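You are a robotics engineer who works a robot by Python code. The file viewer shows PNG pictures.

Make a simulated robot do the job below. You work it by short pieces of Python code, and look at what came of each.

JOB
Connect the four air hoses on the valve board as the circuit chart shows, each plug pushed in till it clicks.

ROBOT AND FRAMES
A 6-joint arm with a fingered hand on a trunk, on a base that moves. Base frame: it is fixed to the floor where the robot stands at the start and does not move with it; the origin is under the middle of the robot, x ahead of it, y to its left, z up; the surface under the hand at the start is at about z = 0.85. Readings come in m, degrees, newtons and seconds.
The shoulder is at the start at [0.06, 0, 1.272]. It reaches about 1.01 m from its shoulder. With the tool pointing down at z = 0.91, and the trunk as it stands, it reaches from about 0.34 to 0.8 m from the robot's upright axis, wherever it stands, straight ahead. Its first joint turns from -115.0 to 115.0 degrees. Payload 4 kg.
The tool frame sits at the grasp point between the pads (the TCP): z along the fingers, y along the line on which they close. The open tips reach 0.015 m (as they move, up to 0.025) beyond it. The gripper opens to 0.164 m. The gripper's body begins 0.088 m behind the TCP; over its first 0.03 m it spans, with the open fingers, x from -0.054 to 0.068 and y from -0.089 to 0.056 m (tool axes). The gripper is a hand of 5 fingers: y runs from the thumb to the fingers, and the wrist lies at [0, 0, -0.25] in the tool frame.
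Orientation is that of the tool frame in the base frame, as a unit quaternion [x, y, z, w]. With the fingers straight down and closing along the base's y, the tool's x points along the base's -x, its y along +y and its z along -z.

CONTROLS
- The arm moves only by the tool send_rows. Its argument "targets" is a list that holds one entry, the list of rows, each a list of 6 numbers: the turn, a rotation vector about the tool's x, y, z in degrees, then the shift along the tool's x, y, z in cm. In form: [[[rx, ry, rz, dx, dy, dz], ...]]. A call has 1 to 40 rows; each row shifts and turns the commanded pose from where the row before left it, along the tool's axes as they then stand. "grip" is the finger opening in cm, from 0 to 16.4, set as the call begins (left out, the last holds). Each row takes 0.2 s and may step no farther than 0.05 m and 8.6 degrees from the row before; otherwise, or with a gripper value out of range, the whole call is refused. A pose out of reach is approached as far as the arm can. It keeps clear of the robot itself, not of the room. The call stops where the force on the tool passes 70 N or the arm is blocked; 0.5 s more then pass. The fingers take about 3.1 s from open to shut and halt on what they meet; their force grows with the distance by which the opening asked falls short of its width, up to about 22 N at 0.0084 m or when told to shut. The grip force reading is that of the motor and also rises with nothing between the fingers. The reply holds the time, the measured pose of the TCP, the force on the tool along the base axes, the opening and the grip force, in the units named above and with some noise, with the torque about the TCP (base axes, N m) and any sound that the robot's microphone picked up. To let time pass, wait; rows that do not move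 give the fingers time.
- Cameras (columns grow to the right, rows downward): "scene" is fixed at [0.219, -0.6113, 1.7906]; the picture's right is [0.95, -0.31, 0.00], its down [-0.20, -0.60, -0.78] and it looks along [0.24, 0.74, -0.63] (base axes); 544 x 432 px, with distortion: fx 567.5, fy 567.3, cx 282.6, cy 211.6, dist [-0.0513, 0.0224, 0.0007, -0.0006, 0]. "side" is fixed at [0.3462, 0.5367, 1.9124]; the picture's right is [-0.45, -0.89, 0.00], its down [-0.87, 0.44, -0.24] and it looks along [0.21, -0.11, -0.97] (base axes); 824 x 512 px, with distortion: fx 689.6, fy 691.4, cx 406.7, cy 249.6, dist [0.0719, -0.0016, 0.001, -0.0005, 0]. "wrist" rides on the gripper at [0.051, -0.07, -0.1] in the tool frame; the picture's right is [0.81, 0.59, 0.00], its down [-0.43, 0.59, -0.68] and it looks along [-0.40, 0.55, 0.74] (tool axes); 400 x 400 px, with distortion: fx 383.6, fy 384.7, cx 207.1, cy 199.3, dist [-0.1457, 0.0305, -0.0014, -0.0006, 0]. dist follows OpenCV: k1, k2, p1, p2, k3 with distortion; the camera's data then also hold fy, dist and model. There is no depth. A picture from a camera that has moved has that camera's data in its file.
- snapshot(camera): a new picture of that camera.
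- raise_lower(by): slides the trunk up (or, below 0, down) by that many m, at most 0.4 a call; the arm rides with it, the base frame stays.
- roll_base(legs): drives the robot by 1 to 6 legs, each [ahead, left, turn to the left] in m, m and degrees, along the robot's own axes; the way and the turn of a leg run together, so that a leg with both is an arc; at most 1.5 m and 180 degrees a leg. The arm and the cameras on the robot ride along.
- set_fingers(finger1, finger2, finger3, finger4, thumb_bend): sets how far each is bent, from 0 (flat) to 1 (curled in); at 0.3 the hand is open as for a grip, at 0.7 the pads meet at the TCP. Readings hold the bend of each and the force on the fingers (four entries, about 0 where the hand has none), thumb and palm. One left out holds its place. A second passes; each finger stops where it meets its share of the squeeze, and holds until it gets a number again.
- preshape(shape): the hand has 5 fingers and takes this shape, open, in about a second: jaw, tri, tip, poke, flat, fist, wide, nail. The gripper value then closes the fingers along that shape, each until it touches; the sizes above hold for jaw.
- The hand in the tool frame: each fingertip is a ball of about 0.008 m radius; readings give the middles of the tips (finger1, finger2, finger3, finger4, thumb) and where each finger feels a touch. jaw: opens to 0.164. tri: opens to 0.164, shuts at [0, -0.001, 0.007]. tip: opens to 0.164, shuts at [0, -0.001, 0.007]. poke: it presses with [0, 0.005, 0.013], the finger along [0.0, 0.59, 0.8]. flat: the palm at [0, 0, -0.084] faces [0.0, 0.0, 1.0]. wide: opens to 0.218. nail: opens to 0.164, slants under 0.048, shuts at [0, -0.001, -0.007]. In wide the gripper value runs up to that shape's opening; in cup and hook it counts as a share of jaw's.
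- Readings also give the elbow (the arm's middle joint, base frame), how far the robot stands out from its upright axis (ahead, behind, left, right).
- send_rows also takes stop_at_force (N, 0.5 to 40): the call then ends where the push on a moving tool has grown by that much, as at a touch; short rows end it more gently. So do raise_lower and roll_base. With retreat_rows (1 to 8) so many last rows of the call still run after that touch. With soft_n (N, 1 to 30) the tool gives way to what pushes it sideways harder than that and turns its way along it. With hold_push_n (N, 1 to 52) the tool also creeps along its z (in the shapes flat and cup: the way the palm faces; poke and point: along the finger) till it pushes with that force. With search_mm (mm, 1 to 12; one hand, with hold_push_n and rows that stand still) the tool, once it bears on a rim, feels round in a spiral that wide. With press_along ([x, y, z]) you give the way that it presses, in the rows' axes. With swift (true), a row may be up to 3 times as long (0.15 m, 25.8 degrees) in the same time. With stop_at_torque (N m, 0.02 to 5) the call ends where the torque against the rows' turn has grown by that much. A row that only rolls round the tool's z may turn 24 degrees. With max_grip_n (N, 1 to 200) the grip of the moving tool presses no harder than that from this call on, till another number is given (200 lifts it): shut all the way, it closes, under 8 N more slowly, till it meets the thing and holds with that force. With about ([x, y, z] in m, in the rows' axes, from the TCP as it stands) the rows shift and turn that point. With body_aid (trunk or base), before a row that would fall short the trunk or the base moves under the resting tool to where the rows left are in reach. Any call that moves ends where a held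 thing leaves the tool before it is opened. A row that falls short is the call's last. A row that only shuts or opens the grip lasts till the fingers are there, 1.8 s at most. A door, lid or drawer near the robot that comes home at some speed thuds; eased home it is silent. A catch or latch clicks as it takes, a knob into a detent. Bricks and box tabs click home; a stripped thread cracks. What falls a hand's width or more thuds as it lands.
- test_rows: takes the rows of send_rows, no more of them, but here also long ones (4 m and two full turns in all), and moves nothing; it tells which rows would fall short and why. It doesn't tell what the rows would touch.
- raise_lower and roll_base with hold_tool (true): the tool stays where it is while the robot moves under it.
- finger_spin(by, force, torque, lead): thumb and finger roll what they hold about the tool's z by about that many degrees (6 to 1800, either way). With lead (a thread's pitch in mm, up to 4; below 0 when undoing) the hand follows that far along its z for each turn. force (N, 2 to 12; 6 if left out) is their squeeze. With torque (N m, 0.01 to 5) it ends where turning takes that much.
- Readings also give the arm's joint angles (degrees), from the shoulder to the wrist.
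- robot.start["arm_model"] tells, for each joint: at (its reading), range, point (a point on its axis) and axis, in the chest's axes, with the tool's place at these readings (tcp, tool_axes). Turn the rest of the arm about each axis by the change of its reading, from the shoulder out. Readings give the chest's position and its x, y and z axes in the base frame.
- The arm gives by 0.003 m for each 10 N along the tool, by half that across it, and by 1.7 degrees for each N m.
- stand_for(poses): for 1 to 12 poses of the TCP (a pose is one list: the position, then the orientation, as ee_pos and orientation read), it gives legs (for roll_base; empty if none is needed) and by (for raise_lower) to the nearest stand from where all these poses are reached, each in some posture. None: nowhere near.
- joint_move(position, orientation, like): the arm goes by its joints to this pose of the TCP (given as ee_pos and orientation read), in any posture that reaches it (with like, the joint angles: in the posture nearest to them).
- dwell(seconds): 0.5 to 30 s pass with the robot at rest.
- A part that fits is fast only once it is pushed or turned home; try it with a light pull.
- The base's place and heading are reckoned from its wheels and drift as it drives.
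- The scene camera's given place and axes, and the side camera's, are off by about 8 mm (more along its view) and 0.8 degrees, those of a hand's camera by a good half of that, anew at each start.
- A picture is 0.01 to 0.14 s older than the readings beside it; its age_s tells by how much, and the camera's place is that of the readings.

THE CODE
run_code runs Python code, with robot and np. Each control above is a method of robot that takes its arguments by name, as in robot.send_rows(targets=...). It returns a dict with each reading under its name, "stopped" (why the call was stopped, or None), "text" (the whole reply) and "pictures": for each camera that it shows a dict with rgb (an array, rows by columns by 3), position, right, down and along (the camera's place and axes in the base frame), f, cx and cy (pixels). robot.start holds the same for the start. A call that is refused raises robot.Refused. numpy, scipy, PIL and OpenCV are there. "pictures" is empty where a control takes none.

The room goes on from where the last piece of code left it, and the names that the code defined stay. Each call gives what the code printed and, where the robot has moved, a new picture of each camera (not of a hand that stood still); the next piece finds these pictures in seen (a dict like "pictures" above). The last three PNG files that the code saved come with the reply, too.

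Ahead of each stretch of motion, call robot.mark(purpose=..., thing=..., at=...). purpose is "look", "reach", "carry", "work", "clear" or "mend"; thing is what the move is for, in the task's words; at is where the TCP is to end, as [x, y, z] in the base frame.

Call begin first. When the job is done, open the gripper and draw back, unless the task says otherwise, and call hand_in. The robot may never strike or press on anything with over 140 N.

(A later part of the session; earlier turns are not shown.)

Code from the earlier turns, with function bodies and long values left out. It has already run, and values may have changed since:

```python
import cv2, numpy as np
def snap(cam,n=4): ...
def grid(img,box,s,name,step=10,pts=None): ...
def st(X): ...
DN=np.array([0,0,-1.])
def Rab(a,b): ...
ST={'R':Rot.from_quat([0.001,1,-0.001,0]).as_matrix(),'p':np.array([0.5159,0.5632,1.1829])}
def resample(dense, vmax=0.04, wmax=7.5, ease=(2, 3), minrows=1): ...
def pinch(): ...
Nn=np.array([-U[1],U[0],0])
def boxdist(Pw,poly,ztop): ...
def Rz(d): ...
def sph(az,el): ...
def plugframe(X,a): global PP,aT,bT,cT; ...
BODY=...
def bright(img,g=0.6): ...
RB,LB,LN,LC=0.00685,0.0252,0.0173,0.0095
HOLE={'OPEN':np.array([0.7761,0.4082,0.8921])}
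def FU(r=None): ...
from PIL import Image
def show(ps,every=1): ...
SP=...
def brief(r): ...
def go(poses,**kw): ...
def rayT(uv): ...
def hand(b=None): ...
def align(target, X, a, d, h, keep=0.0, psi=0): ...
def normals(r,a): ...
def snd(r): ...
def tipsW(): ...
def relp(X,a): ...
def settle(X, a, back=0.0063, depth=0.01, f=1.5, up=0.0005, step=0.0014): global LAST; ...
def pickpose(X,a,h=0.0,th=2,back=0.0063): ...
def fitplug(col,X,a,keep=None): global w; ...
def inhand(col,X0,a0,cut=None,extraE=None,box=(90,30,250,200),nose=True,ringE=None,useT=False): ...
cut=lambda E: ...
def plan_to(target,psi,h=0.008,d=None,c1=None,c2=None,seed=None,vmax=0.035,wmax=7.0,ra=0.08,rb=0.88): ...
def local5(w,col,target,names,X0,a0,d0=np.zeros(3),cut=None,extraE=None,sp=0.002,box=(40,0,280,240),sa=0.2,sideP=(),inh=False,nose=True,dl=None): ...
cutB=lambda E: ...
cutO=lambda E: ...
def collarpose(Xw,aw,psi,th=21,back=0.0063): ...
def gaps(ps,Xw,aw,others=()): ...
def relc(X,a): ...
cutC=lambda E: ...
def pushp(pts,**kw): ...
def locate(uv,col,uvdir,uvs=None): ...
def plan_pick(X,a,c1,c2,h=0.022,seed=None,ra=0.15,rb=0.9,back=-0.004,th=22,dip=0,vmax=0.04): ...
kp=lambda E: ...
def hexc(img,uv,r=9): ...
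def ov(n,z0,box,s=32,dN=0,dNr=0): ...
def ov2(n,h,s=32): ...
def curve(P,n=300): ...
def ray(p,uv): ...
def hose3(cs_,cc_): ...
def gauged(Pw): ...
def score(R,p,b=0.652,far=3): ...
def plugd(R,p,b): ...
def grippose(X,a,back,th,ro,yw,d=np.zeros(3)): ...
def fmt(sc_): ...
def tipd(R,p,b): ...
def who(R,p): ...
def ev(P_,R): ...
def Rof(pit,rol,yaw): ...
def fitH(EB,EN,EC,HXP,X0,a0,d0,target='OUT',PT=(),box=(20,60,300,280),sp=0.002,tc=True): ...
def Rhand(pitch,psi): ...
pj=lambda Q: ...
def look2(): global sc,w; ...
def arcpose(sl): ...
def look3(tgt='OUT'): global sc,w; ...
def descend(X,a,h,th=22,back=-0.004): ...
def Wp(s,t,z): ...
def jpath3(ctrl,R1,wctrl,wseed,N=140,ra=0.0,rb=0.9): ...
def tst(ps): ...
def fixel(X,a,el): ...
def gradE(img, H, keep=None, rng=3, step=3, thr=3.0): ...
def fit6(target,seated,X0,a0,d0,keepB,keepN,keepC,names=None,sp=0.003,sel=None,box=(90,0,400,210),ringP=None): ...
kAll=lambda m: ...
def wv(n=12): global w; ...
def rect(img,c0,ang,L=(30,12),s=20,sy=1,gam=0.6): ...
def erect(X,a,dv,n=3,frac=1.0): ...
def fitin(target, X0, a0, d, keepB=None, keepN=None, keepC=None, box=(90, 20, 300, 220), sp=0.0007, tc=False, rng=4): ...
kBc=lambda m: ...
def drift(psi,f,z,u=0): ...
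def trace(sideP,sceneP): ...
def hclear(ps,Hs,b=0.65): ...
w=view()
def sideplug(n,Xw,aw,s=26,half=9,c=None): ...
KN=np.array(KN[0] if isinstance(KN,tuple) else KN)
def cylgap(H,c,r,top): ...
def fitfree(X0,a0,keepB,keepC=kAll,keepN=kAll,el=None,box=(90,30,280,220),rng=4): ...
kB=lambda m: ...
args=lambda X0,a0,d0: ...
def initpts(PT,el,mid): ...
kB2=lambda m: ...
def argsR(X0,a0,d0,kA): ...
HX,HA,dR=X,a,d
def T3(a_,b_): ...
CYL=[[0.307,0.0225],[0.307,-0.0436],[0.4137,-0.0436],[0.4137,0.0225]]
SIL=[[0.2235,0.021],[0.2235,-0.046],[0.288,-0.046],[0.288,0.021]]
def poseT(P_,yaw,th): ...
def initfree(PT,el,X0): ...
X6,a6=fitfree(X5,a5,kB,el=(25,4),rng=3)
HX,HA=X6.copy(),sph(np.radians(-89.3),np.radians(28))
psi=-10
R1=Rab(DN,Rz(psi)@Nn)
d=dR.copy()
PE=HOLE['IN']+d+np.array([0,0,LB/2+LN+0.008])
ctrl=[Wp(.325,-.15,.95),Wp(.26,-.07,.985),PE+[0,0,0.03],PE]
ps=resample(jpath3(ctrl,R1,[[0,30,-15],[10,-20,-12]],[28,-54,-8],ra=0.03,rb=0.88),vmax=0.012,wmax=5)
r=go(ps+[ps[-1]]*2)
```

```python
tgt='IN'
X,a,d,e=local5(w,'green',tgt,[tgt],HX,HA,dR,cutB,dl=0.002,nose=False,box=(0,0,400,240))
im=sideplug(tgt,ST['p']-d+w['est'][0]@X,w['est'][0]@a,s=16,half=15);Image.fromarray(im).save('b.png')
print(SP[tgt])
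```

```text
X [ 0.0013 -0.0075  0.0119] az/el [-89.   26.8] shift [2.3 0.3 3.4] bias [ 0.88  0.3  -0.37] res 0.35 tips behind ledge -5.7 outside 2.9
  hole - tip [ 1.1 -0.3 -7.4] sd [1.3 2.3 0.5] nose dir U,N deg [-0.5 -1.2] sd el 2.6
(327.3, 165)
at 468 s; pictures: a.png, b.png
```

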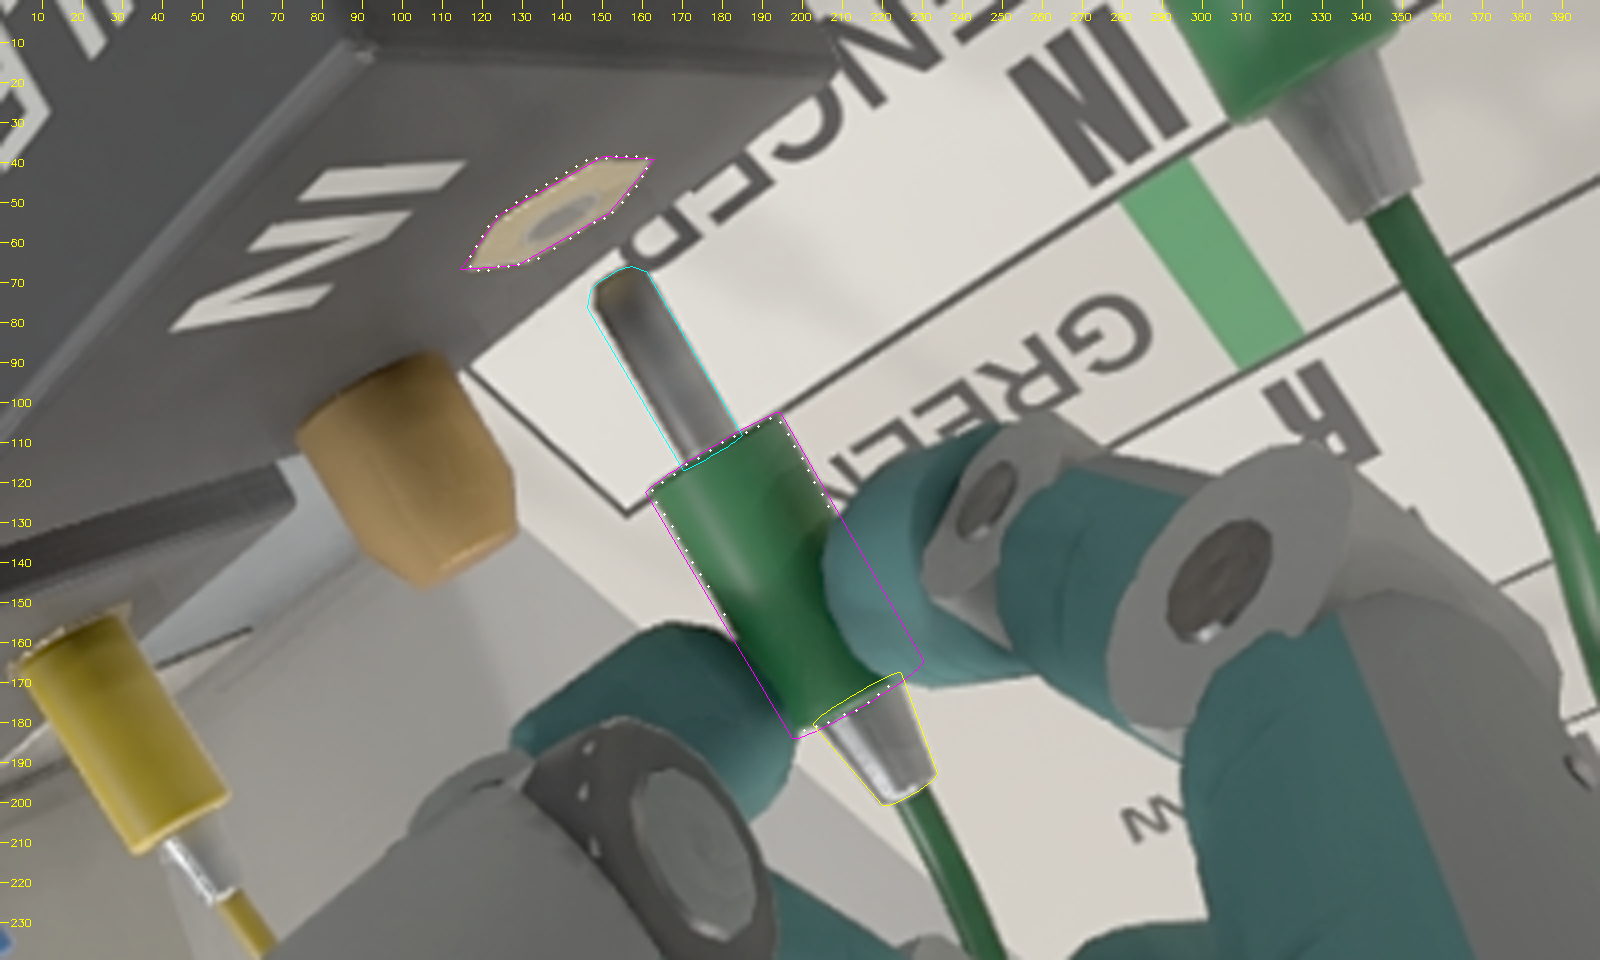

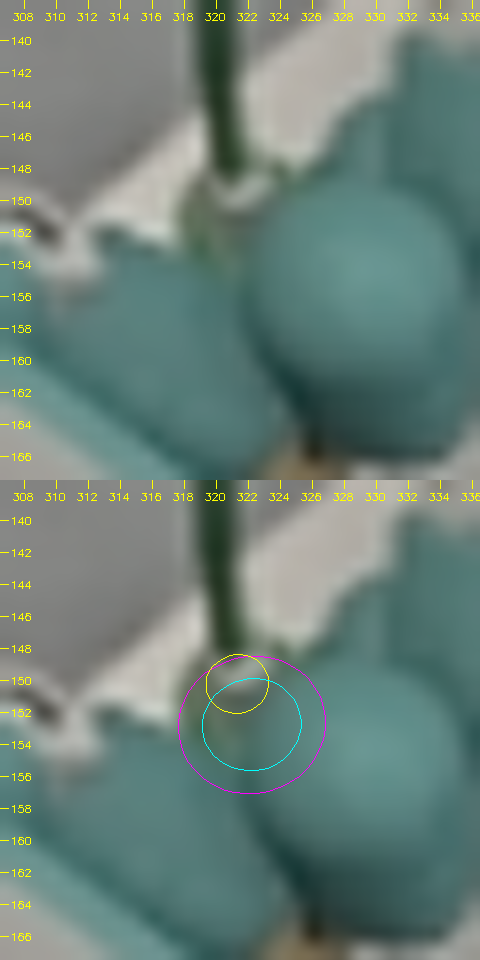

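```python
sv=snap('side',40)
im=sideplug(tgt,ST['p']-d+w['est'][0]@X,w['est'][0]@a,s=34,half=8)
b0=(314,144,330,160)
g=sv['rgb'].astype(float);gg=(g[...,1]-0.5*(g[...,0]+g[...,2]));gb=g[...,1]-g[...,2]
np.set_printoptions(linewidth=220)
print('    ',np.arange(315,329))
for y in range(145,158): print(y,g[y,315:329].mean(1).round().astype(int),'|',gb[y,315:329].round().astype(int))
Image.fromarray(im).save('b.png')
X7,a7,d7,e7=fit7(tgt,{'R':kAll},X,a,d,kB,kAll,kAll,names=[tgt],box=(90,0,400,240))
```

```text
[315 316 317 318 319 320 321 322 323 324 325 326 327 328]
145 [ 88  89  95 117 123  29  43 123 159 152 150 153 135  83] | [ 3  3  4  6  9 13 15 13 11 10 10  9  7  6]
146 [ 83  88 117 153 152  35  36 109 160 154 154 153 111  70] | [ 4  5  6  8 10 14 16 16 13 12 11  9  7  6]
147 [ 82 118 150 167 163  41  29  78 123 143 159 139  82  68] | [ 4  6  8 10 12 14 17 18 16 15 13 10  6  6]
148 [122 160 168 165 127  49  29  69  91  71 108  72  56  66] | [ 7  9 10 11 12 14 17 17 16 18 16 12  7  5]
149 [163 164 165 134  75  85  71 119 114  70  69  65  72  79] | [ 9 10 12 14 14 14 14 13 13 15 15 12  7  5]
150 [169 163 164  98  67  81 115 111  79  70  76  80  83  84] | [10 11 14 16 16 14 11 10  9 10 10  9  6  5]
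151 [170 167 150  77  67  65  62  61  64  74  82  84  86  88] | [10 11 15 19 19 15 11  8  6  7  6  6  5  4]
152 [137 173 157  82  62  68  61  60  67  76  83  86  89  92] | [ 8  9 14 18 20 16 12  8  6  5  5  5  5  5]
153 [ 76  81 105  79  52  67  62  60  69  76  83  87  95  98] | [ 5  7 11 14 17 16 14  9  6  5  5  5  5  5]
154 [79 76 76 72 62 63 69 63 68 76 82 88 92 98] | [ 4  5  6  9 13 13 13 10  7  6  5  4  5  5]
155 [81 80 79 77 69 64 67 59 67 74 79 86 90 97] | [ 3  4  4  6  7  9 10  8  6  5  5  4  5  5]
156 [83 82 81 79 71 67 64 53 64 71 77 82 88 94] | [3 3 3 4 4 5 6 6 5 5 4 5 4 5]
157 [83 83 83 78 70 69 64 51 59 68 75 77 80 87] | [4 3 3 3 3 3 3 4 4 4 4 5 5 4]
X [ 0.0015 -0.0077  0.0115] az/el [-88.4  26.3] d [2.9 1.3 3.1] bias [ 0.54 -0.49] res 0.41 behind -5.6 outside 2.5
  hole - tip [ 2.4  1.3 -7.6] sd [0.3 0.8 0.2] nose dir U,N [-1.1 -1.5] sd el 0.8
at 468 s; pictures: b.png, a.png
```

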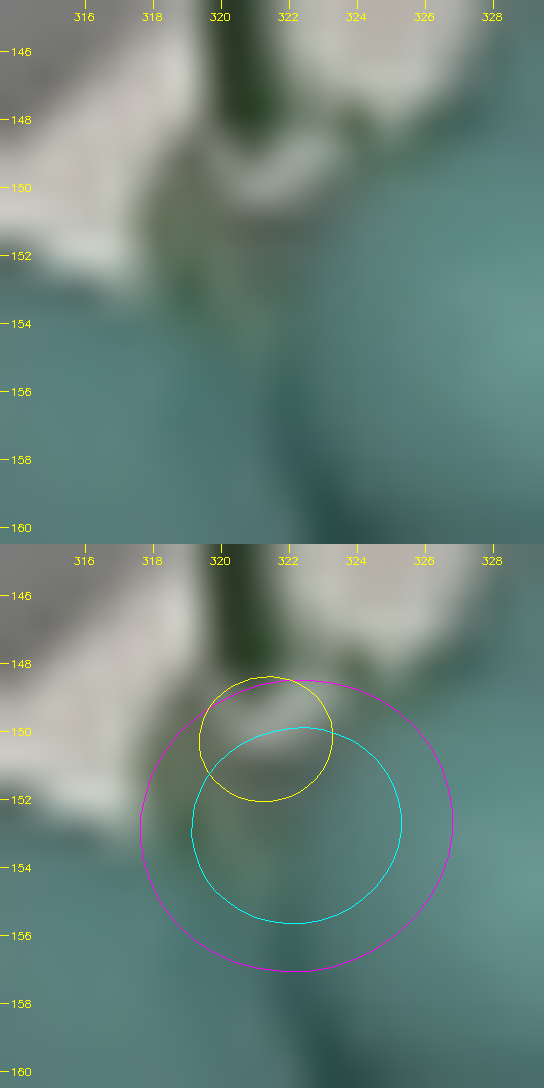

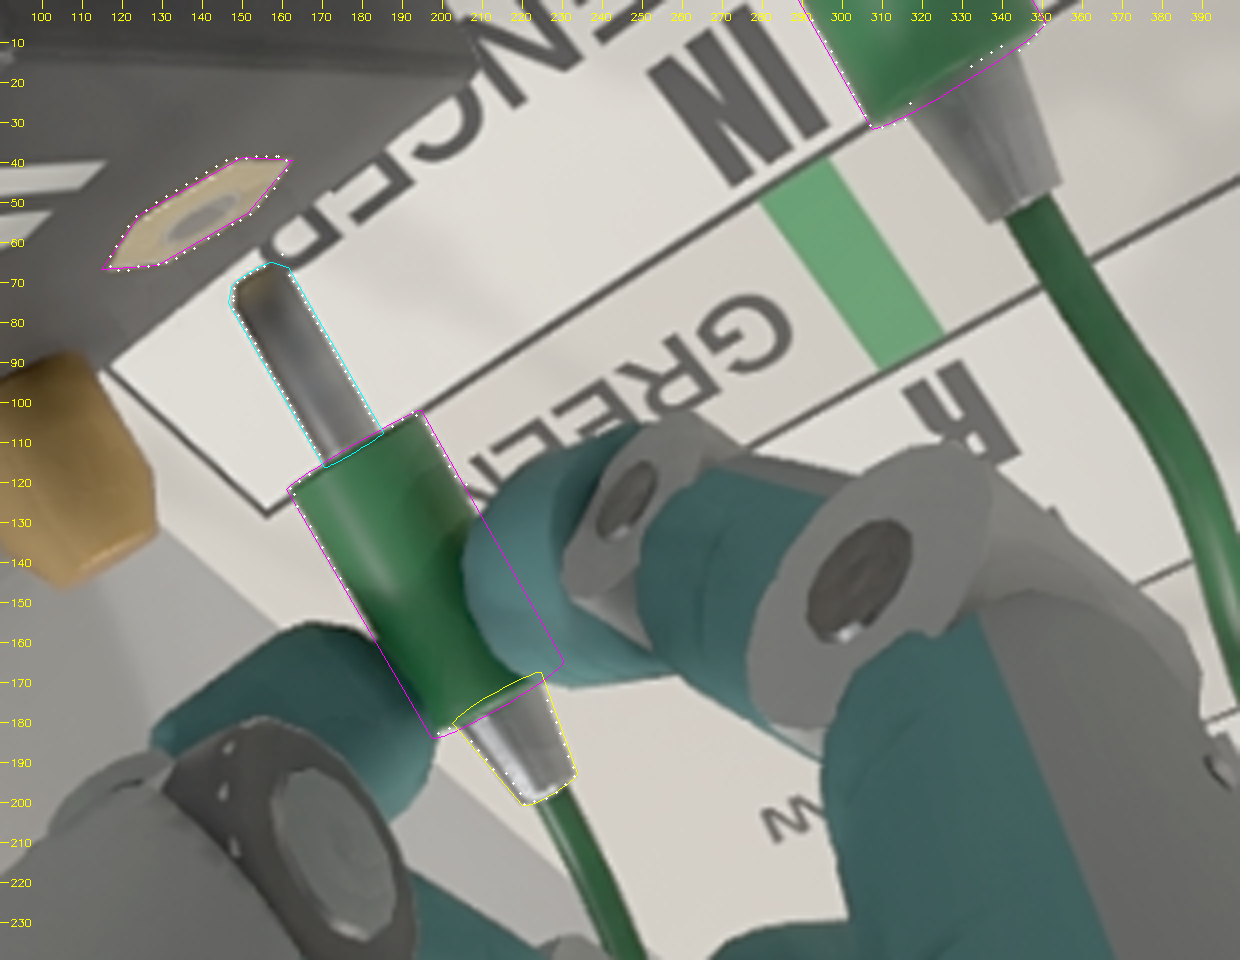

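```python
X7,a7,d7,e7=fit7(tgt,{'R':kAll},X,a,d,kB,kAll,kAll,names=[tgt],box=(90,0,400,240),sideP=[(-LB/2,(322.2,151.6),.25),(-LB/2-LC,(321.2,148.9),.3)])
X8,a8,d8,e8=local5(w,'green',tgt,[tgt],X7,a7,d7,cutB,dl=0.002,nose=False,box=(90,0,400,240),sideP=[(-LB/2,(322.2,151.6),.25),(-LB/2-LC,(321.2,148.9),.3)],sp=0.004)
im=sideplug(tgt,ST['p']-d7+w['est'][0]@X7,w['est'][0]@a7,s=34,half=8);Image.fromarray(im).save('b.png')
```

```text
X [ 0.0012 -0.0074  0.0123] az/el [-88.1  25.6] d [2.6 0.3 3.3] bias [ 0.39 -0.46] res 0.49 behind -5.6 outside 3.4
  hole - tip [ 1.9 -0.1 -7.3] sd [0.4 0.7 0.2] nose dir U,N [-1.5 -2.1] sd el 0.8
X [ 0.0012 -0.0075  0.0119] az/el [-88.6  26.4] shift [ 1.3 -1.4  3.9] bias [ 0.88  0.3  -0.25] res 0.34 tips behind ledge -5.7 outside 3.0
  hole - tip [ 0.3 -1.9 -6.8] sd [0.9 1.5 0.3] nose dir U,N deg [-0.9 -1.4] sd el 2.1
at 468 s; pictures: a.png, b.png
```

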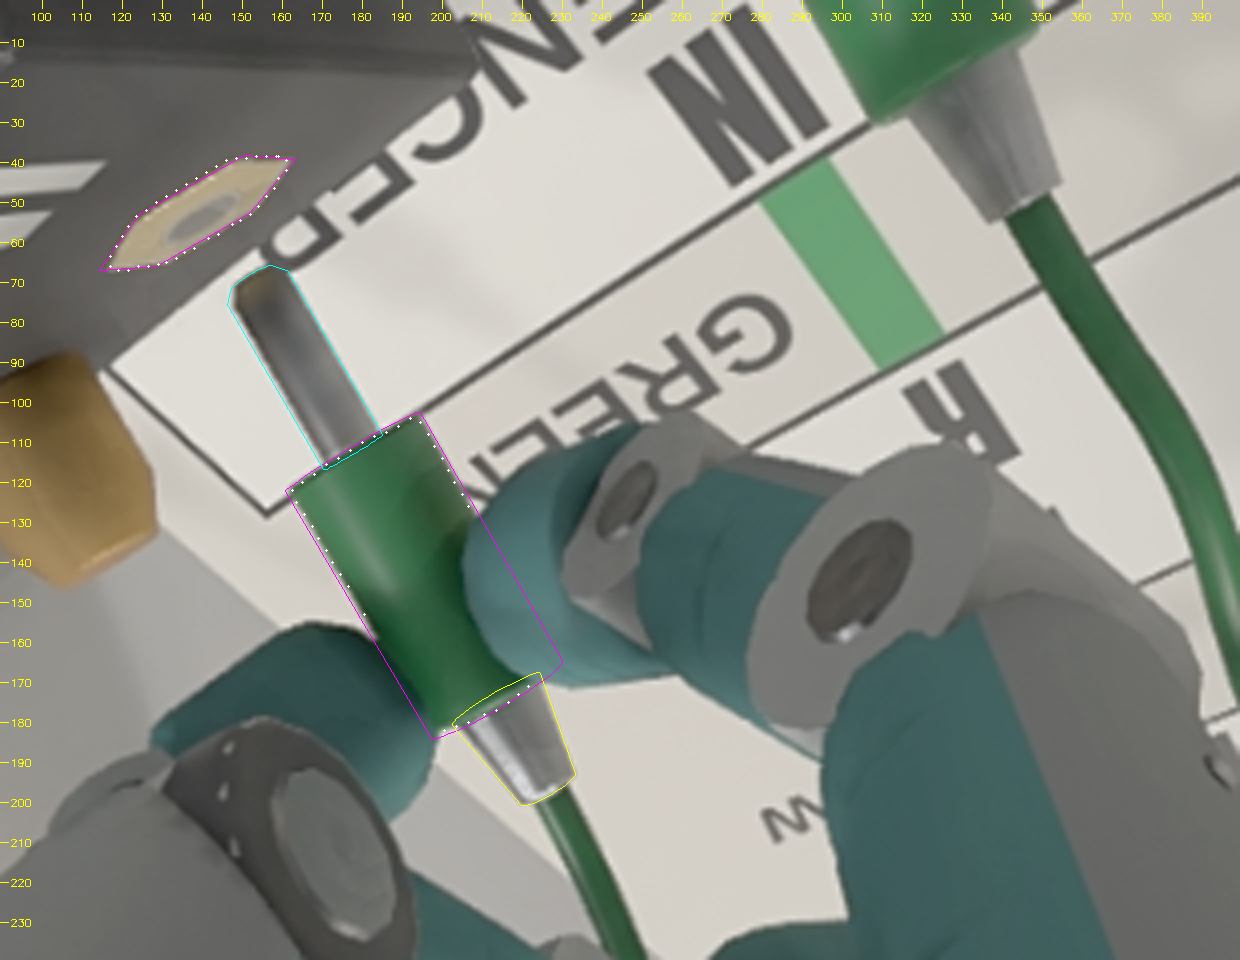

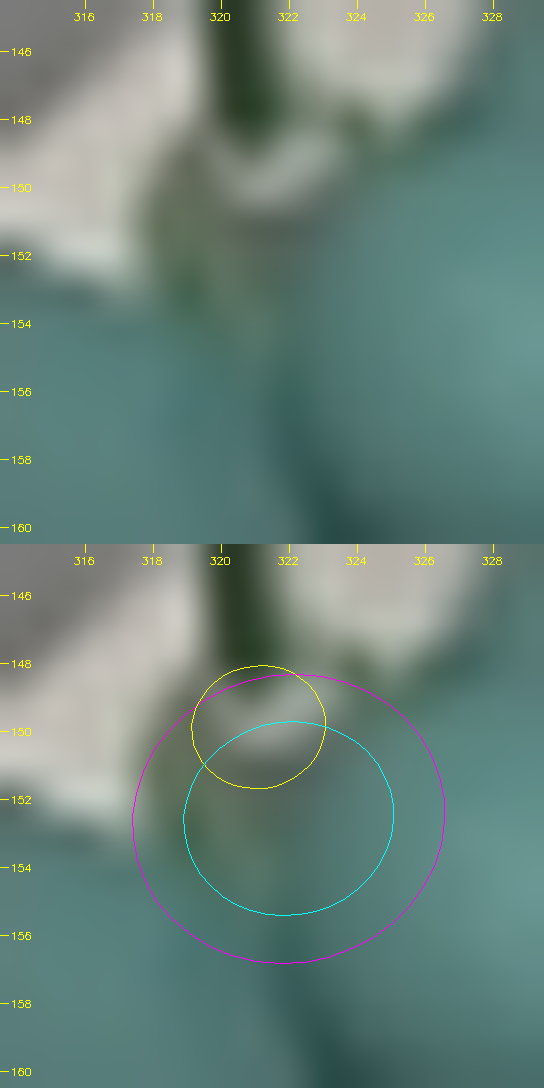

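```python
HX,HA=X8.copy(),a8.copy()
robot.mark(purpose='carry',thing='green hose plug into silencer IN',at=(ST['p']+[0,0,-0.005]).round(3).tolist())
r=pushp([(0.6,-0.7,-2),(0.9,-1.0,-4),(0.9,-1.0,-5)])
wv(16);sv=snap('side',40)
X,a,d,e=local5(w,'green',tgt,[tgt],HX,HA,d8,cutB,dl=0.002,nose=False,box=(90,0,300,210))
im=sideplug(tgt,ST['p']-d+w['est'][0]@X,w['est'][0]@a,s=34,half=8);Image.fromarray(im).save('b.png')
Image.fromarray(grid(bright(w['rgb']),(110,25,190,105),12,None,5)).save('c.png')
g=sv['rgb'].astype(float)
print('    ',np.arange(315,329))
for y in range(145,158): print(y,g[y,315:329].mean(1).round().astype(int))
```

```text
{'t': 469.1, 'ee_pos': [0.7458, 0.4916, 0.9374], 'ft_force': [0.3, -0.8, 0.2], 'mean force': [-0.34, 0.1, -0.07], 'ft_torque': [0.0, 0.02, -0.04], 'grasp_force': 3.8, 'finger forces': [3.9, 0.1, 0.0, 3.8, 0.0, 0.1], 'joint angles': [-30.0, 57.2, 0.0, 105.0, 29.3, -46.0, -10.4]}
  bend [0.68, 0.76, 0.75, 0.69, 1.0] tips [0.0125, -0.0032, 0.0059] [-0.0123, -0.0021, 0.0065] [('touch', [[0.007, -0.0012, 0.0076], None, None, [-0.0059, -0.0003, 0.0073], None])]
read-cmd mm [ 1.1  1.7 -2.5] deg [-0.14  0.07 -0.23]
F (U,N,z) [-0.2 -0.3 -0.1] []
  f1 force 3.9 touch-tip (a,b,c) mm [-1.2  2.5  5.4]
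  f4 force 3.8 touch-tip (a,b,c) mm [-1.1  1.4 -6.4]
X [ 0.0012 -0.0074  0.012 ] az/el [-88.7  26.5] shift [ 1.6 -1.2  5.1] bias [ 0.85  0.3  -3.73] res 0.86 tips behind ledge -5.7 outside 3.1
  hole - tip [-0.4 -0.7 -0.7] sd [1.4 2.4 0.5] nose dir U,N deg [-0.8 -1.4] sd el 2.6
     [315 316 317 318 319 320 321 322 323 324 325 326 327 328]
145 [ 89  89  93 109 139 161  51  24  93 147 145 145 148 141]
146 [ 85  89 115 144 156 159  70  24  86 147 144 150 141  88]
147 [ 83 118 149 158 157 159  88  25  70 147 149 135  83  52]
148 [121 158 163 159 158 158 112  29  53 141 140  69  45  58]
149 [161 162 158 156 157 161 114  33  37  92  66  50  52  56]
150 [163 159 156 156 157 122  72  47  51 108  60  62  62  62]
151 [161 158 155 156 150  65  71 113 152 109  55  67  75  77]
152 [166 162 158 159 110  47  69  72  80  62  62  78  83  83]
153 [138 143 155 158  99  54  72  66  62  61  73  80  84  86]
154 [ 72  76  99 112  61  51  67  67  62  65  75  81  86  89]
155 [76 76 75 74 63 60 65 71 65 66 74 81 86 93]
156 [86 80 80 79 77 73 66 71 64 65 72 81 86 90]
157 [80 82 81 80 78 76 65 64 56 62 71 76 83 88]
at 469 s; pictures: scene, wrist, side, a.png, b.png, c.png
```

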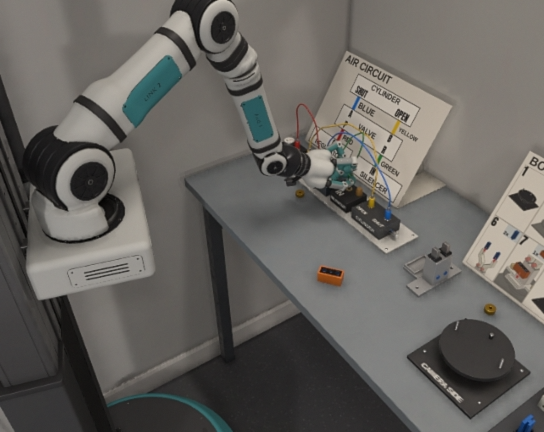

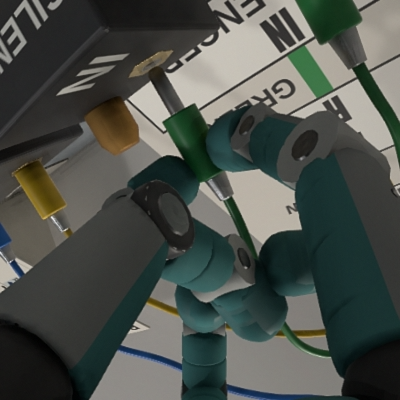

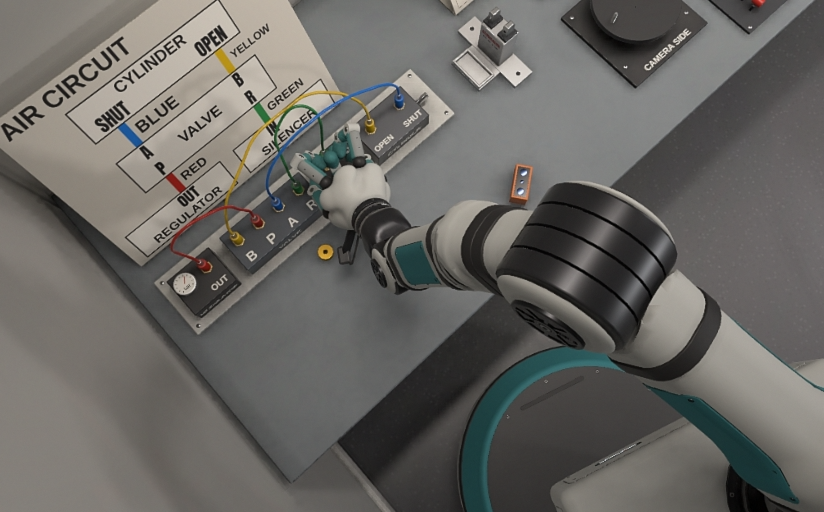

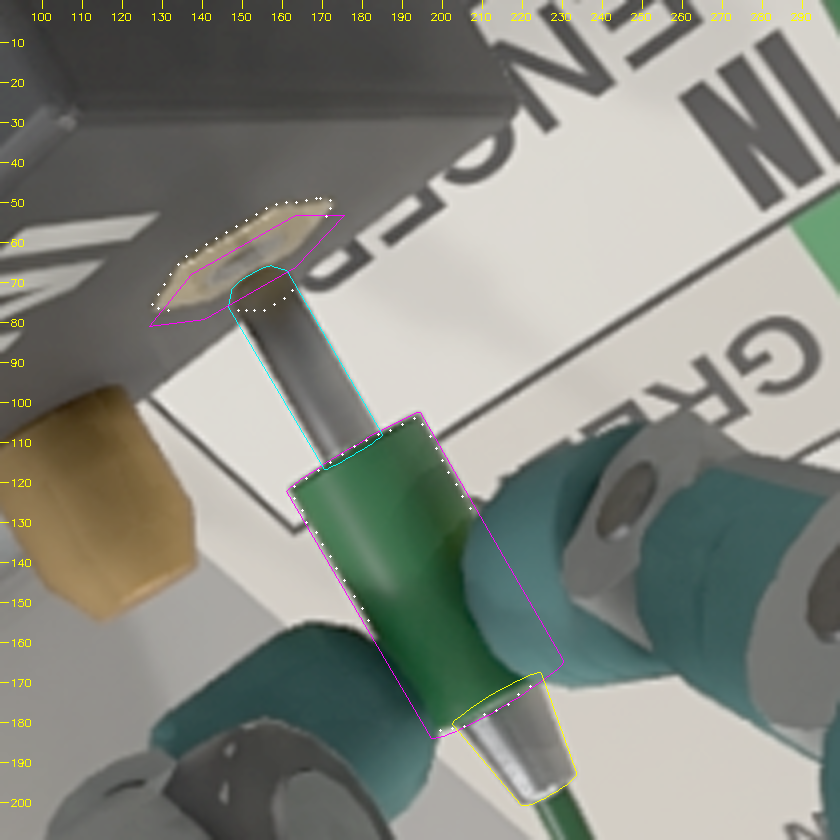

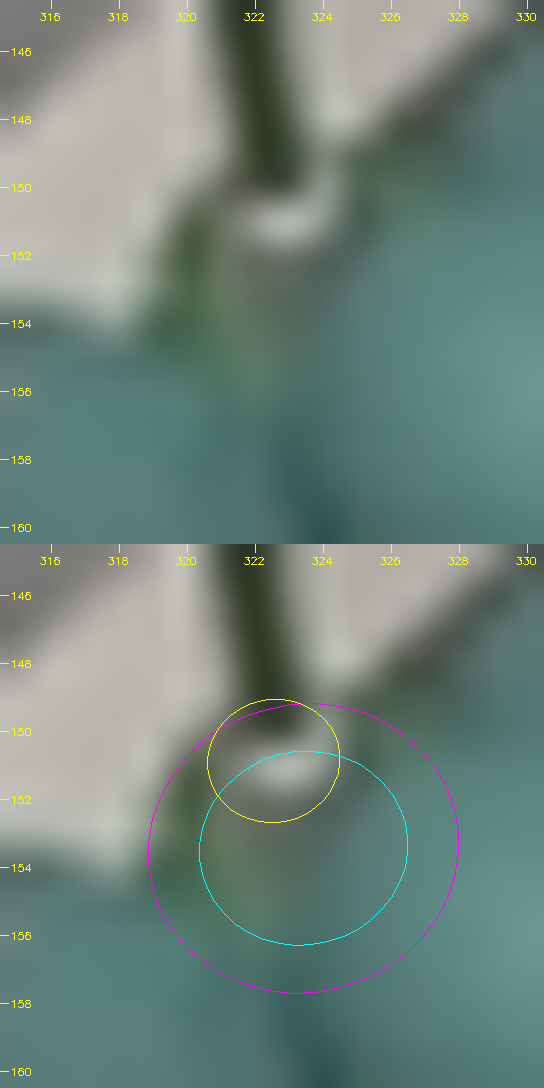

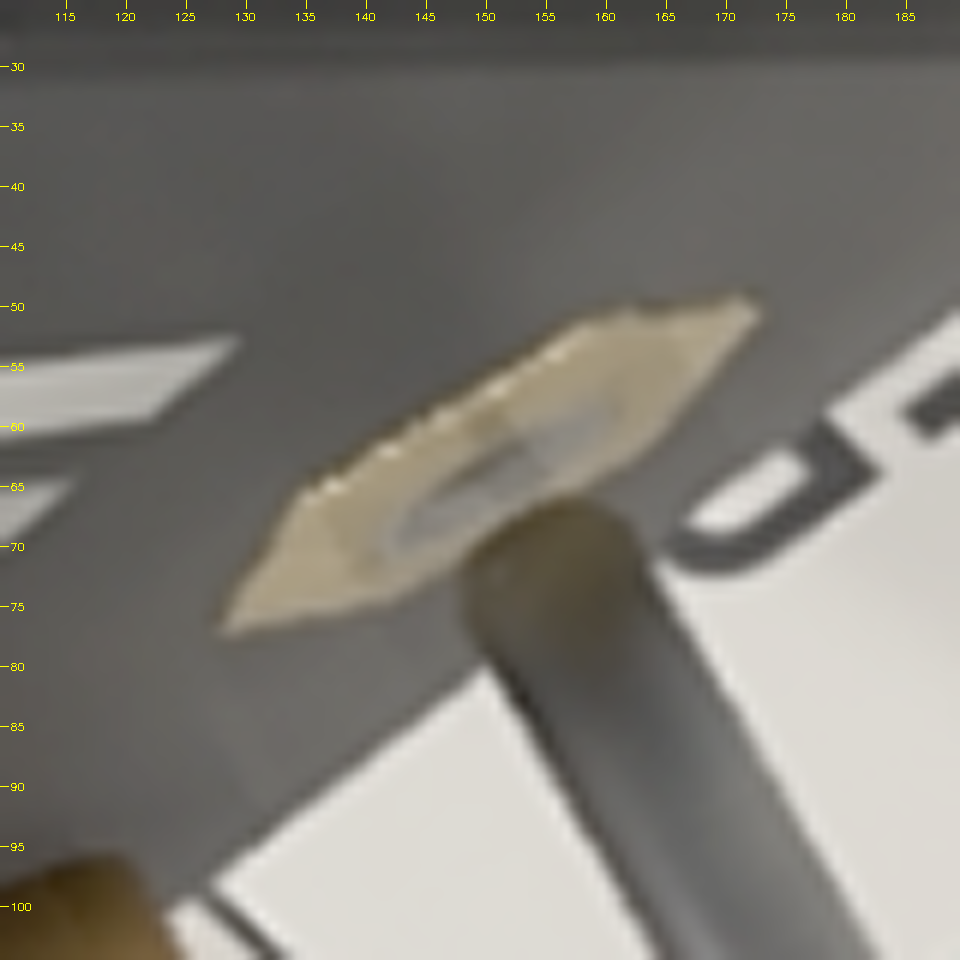

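```python
r=pushp([(-0.3,-0.6,-0.8),(-0.3,-0.6,-2.0),(-0.3,-0.6,-3.2),(-0.3,-0.6,-4.2)],stop_at_force=3)
wv(16)
Image.fromarray(grid(bright(w['rgb']),(110,25,250,205),6,None,10)).save('c.png')
```

```text
{'t': 470.5, 'ee_pos': [0.7435, 0.4914, 0.9336], 'ft_force': [0.5, -0.6, -0.4], 'mean force': [0.4, 0.13, -0.21], 'ft_torque': [-0.03, -0.02, 0.0], 'grasp_force': 3.4, 'finger forces': [3.6, 0.1, 0.0, 3.8, 0.1, 0.0], 'joint angles': [-30.1, 57.8, 0.0, 104.6, 29.4, -46.3, -10.2]}
  bend [0.68, 0.76, 0.75, 0.69, 1.0] tips [0.0125, -0.0032, 0.0059] [-0.0123, -0.0021, 0.0065] [('touch', [[0.0075, -0.0027, 0.008], None, None, [-0.0057, -0.0015, 0.0075], None])]
read-cmd mm [-0.6  1.4 -2.1] deg [-0.14  0.07 -0.23]
F (U,N,z) [-0.   0.4 -0.2] []
  f1 force 3.6 touch-tip (a,b,c) mm [0.4 2.2 5. ]
  f4 force 3.8 touch-tip (a,b,c) mm [ 0.1  1.1 -6.6]
at 471 s; pictures: scene, wrist, side, c.png
```

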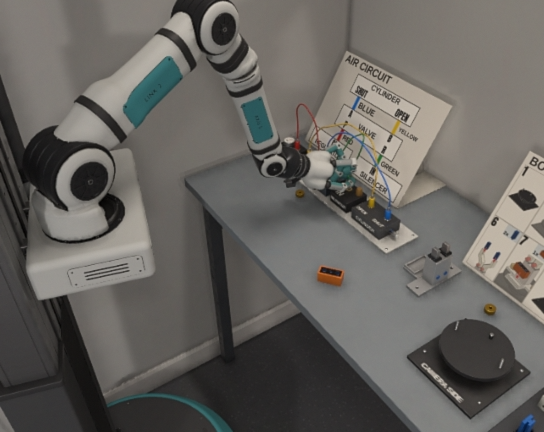

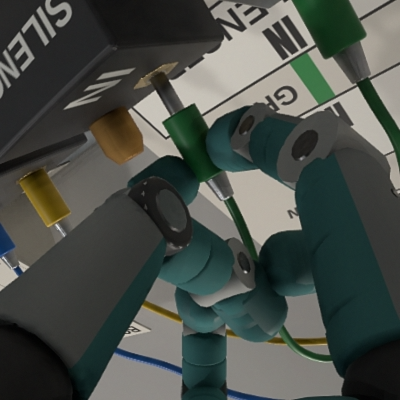

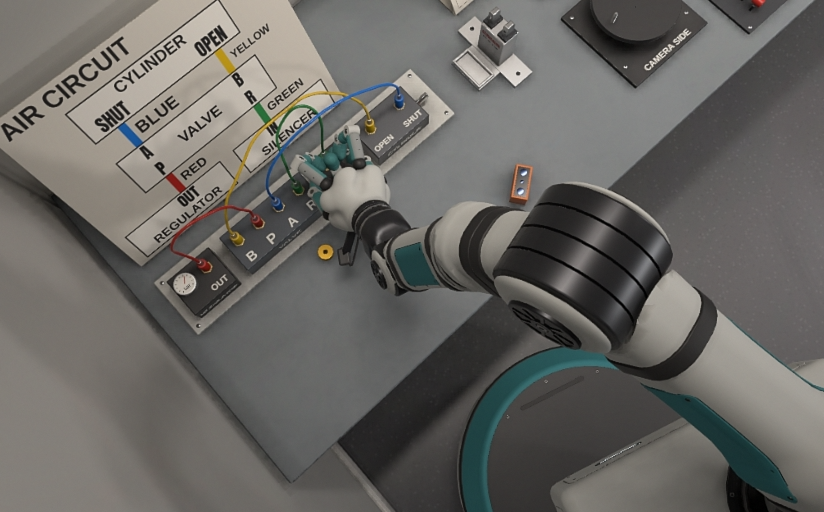

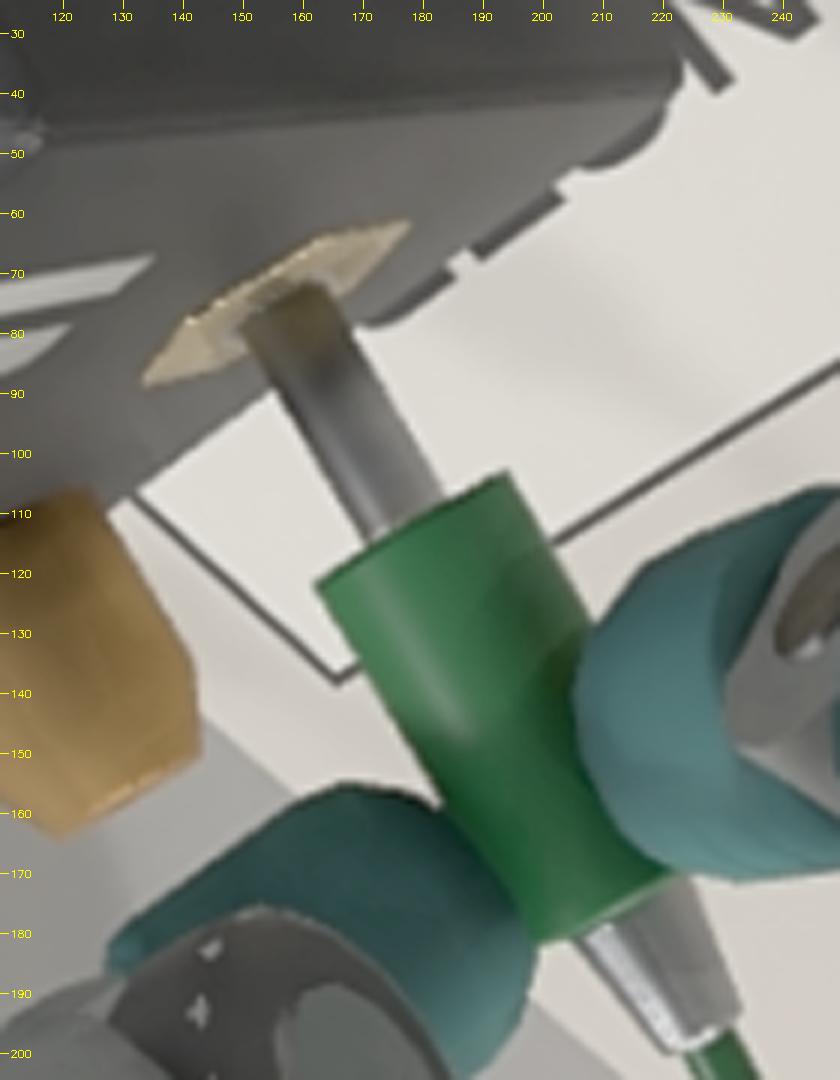

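```python
robot.mark(purpose='work',thing='push green plug into silencer IN',at=(ST['p']+[0,0,-0.0055]).round(3).tolist())
for dz in (0.0055,0.012,0.016):
    H=np.concatenate(list(hand(0.68).values())+[BODY])@ST['R'].T+ST['p']-[0,0,dz]
    print(dz,'sil',round(float(boxdist(H,SIL,.895).min()-0.0095)*1e3,1),[(n,cylgap(H,HOLE[n]+d8,RB,HOLE[n][2]+0.035)) for n in('R',)],'knob',cylgap(H,Wp(.273,.004,.9)+d8,0.011,.914))
r=pushp([(-0.1,-0.1,-1.4),(-0.15,-0.25,-2.8),(-0.2,-0.4,-4.2),(-0.2,-0.5,-5.5)],stop_at_force=5)
wv(16);sv=snap('side',40)
Image.fromarray(grid(bright(w['rgb']),(110,25,250,205),6,None,10)).save('c.png')
```

```text
0.0055 sil 18.4 [('R', 12.6)] knob 3.0
0.012 sil 11.9 [('R', 12.6)] knob -0.9
0.016 sil 7.9 [('R', 12.6)] knob -1.5
{'t': 471.9, 'ee_pos': [0.7436, 0.4927, 0.9299], 'ft_force': [0.3, 0.0, 2.1], 'mean force': [-0.22, 0.25, 2.31], 'ft_torque': [0.02, -0.01, -0.03], 'grasp_force': 3.8, 'finger forces': [3.9, 0.0, 0.0, 3.9, 0.0, 0.1], 'joint angles': [-30.2, 58.6, 0.0, 104.2, 29.3, -46.7, -10.0]}
  bend [0.68, 0.76, 0.75, 0.69, 1.0] tips [0.0112, -0.0023, 0.005] [-0.0116, -0.0011, 0.0054] [('touch', [[0.0075, -0.0018, 0.0086], None, None, [-0.0057, 0.0002, 0.0072], None])]
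read-cmd mm [ 0.1  2.6 -0.3] deg [-0.04  0.03 -0.07]
F (U,N,z) [-0.3 -0.1  2.3] []
  f1 force 3.9 touch-tip (a,b,c) mm [1.1 3.5 3.7]
  f4 force 3.9 touch-tip (a,b,c) mm [-0.2  2.1 -5.9]
at 472 s; pictures: scene, wrist, side, c.png
```

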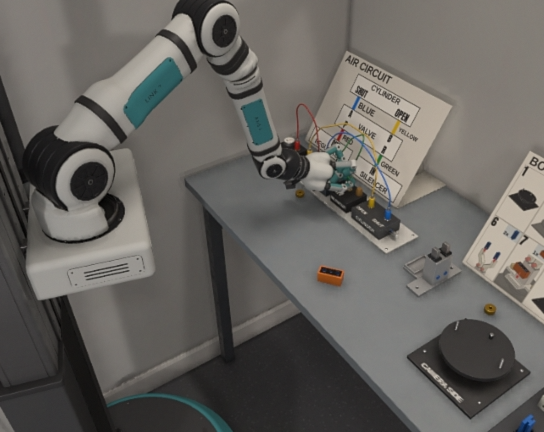

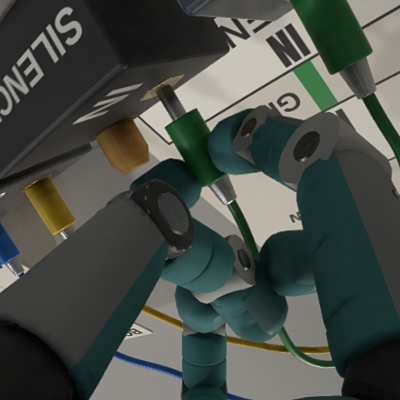

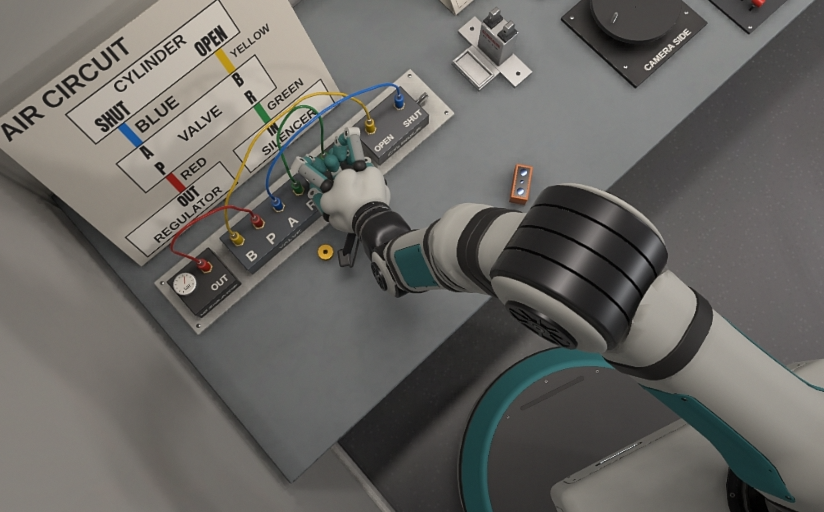

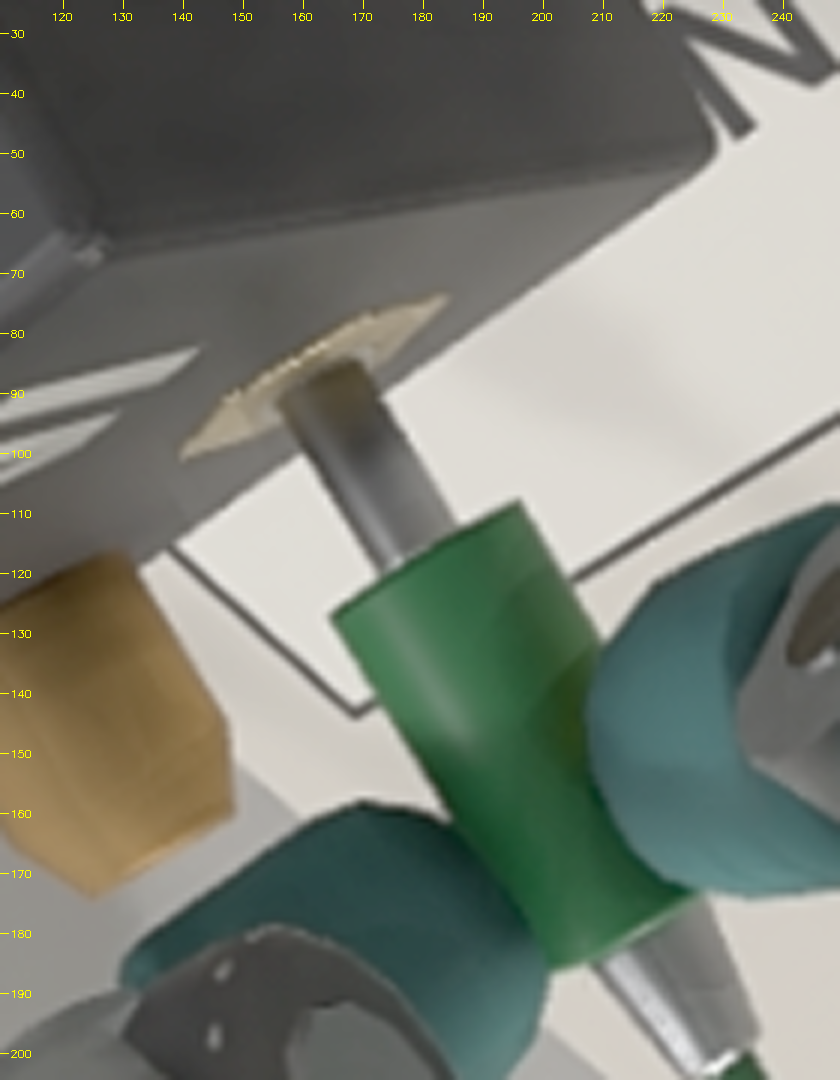

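```python
robot.mark(purpose='reach',thing='collar of the green plug in IN',at=(ST['p']+[0,0,0.012]).round(3).tolist())
r=robot.set_fingers(finger1=0.66,finger4=0.66);LAST=r;brief(r);print(FU(r))
wv(16);sv=snap('side',40)
Image.fromarray(grid(bright(w['rgb']),(110,45,260,225),6,None,10)).save('c.png')
im=sideplug(tgt,HOLE[tgt]+[0,0,LB/2+LN-0.005],DN,s=34,half=8);Image.fromarray(im).save('b.png')
g=sv['rgb'].astype(float)
print('    ',np.arange(316,331))
for y in range(146,160): print(y,g[y,316:331].mean(1).round().astype(int))
```

```text
{'t': 473.2, 'ee_pos': [0.7449, 0.4918, 0.9285], 'ft_force': [-0.5, -0.7, -0.1], 'mean force': [0.04, -0.02, 0.55], 'ft_torque': [-0.03, 0.02, 0.03], 'grasp_force': 0.0, 'finger forces': [0.0, 0.1, 0.0, 0.0, 0.0, 0.0], 'joint angles': [-30.2, 58.7, 0.0, 104.1, 29.3, -46.6, -10.0]}
  bend [0.66, 0.76, 0.75, 0.66, 1.0] tips [0.0162, -0.0041, 0.0073] [-0.0163, -0.0039, 0.0058] []
[0.  0.  0.6]
     [316 317 318 319 320 321 322 323 324 325 326 327 328 329 330]
146 [ 88 114 141 150 150 154 142  58  31  88 160 145  89  47  51]
147 [117 146 154 152 152 155 142  58  32  91 147  86  51  54  55]
148 [155 160 157 154 152 154 144  60  33  80  72  47  52  56  55]
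149 [159 154 152 150 148 151 151  67  30  46  48  52  53  53  53]
150 [155 152 150 147 147 152 152  71  30  45  56  54  51  49  50]
151 [152 149 148 149 155 146 107  50  26  47  75  61  54  47  46]
152 [151 148 150 157 155  95  64  47  46  75 104  69  72  57  43]
153 [148 148 151 134  59  54  60  75 166 188  80  63  73  70  45]
154 [148 147 116  61  47  56  62  63  65  67  53  60  74  79  49]
155 [146 107  63  50  54  58  63  63  55  53  55  62  76  79  69]
156 [108  57  54  55  54  62  63  62  54  54  56  70  79  81  83]
157 [73 68 62 56 54 64 57 70 72 71 71 77 82 85 87]
158 [76 78 74 67 58 53 38 53 67 73 72 78 83 86 91]
159 [78 79 78 77 74 62 43 30 33 63 73 80 85 89 98]
at 473 s; pictures: scene, wrist, side, c.png, b.png
```

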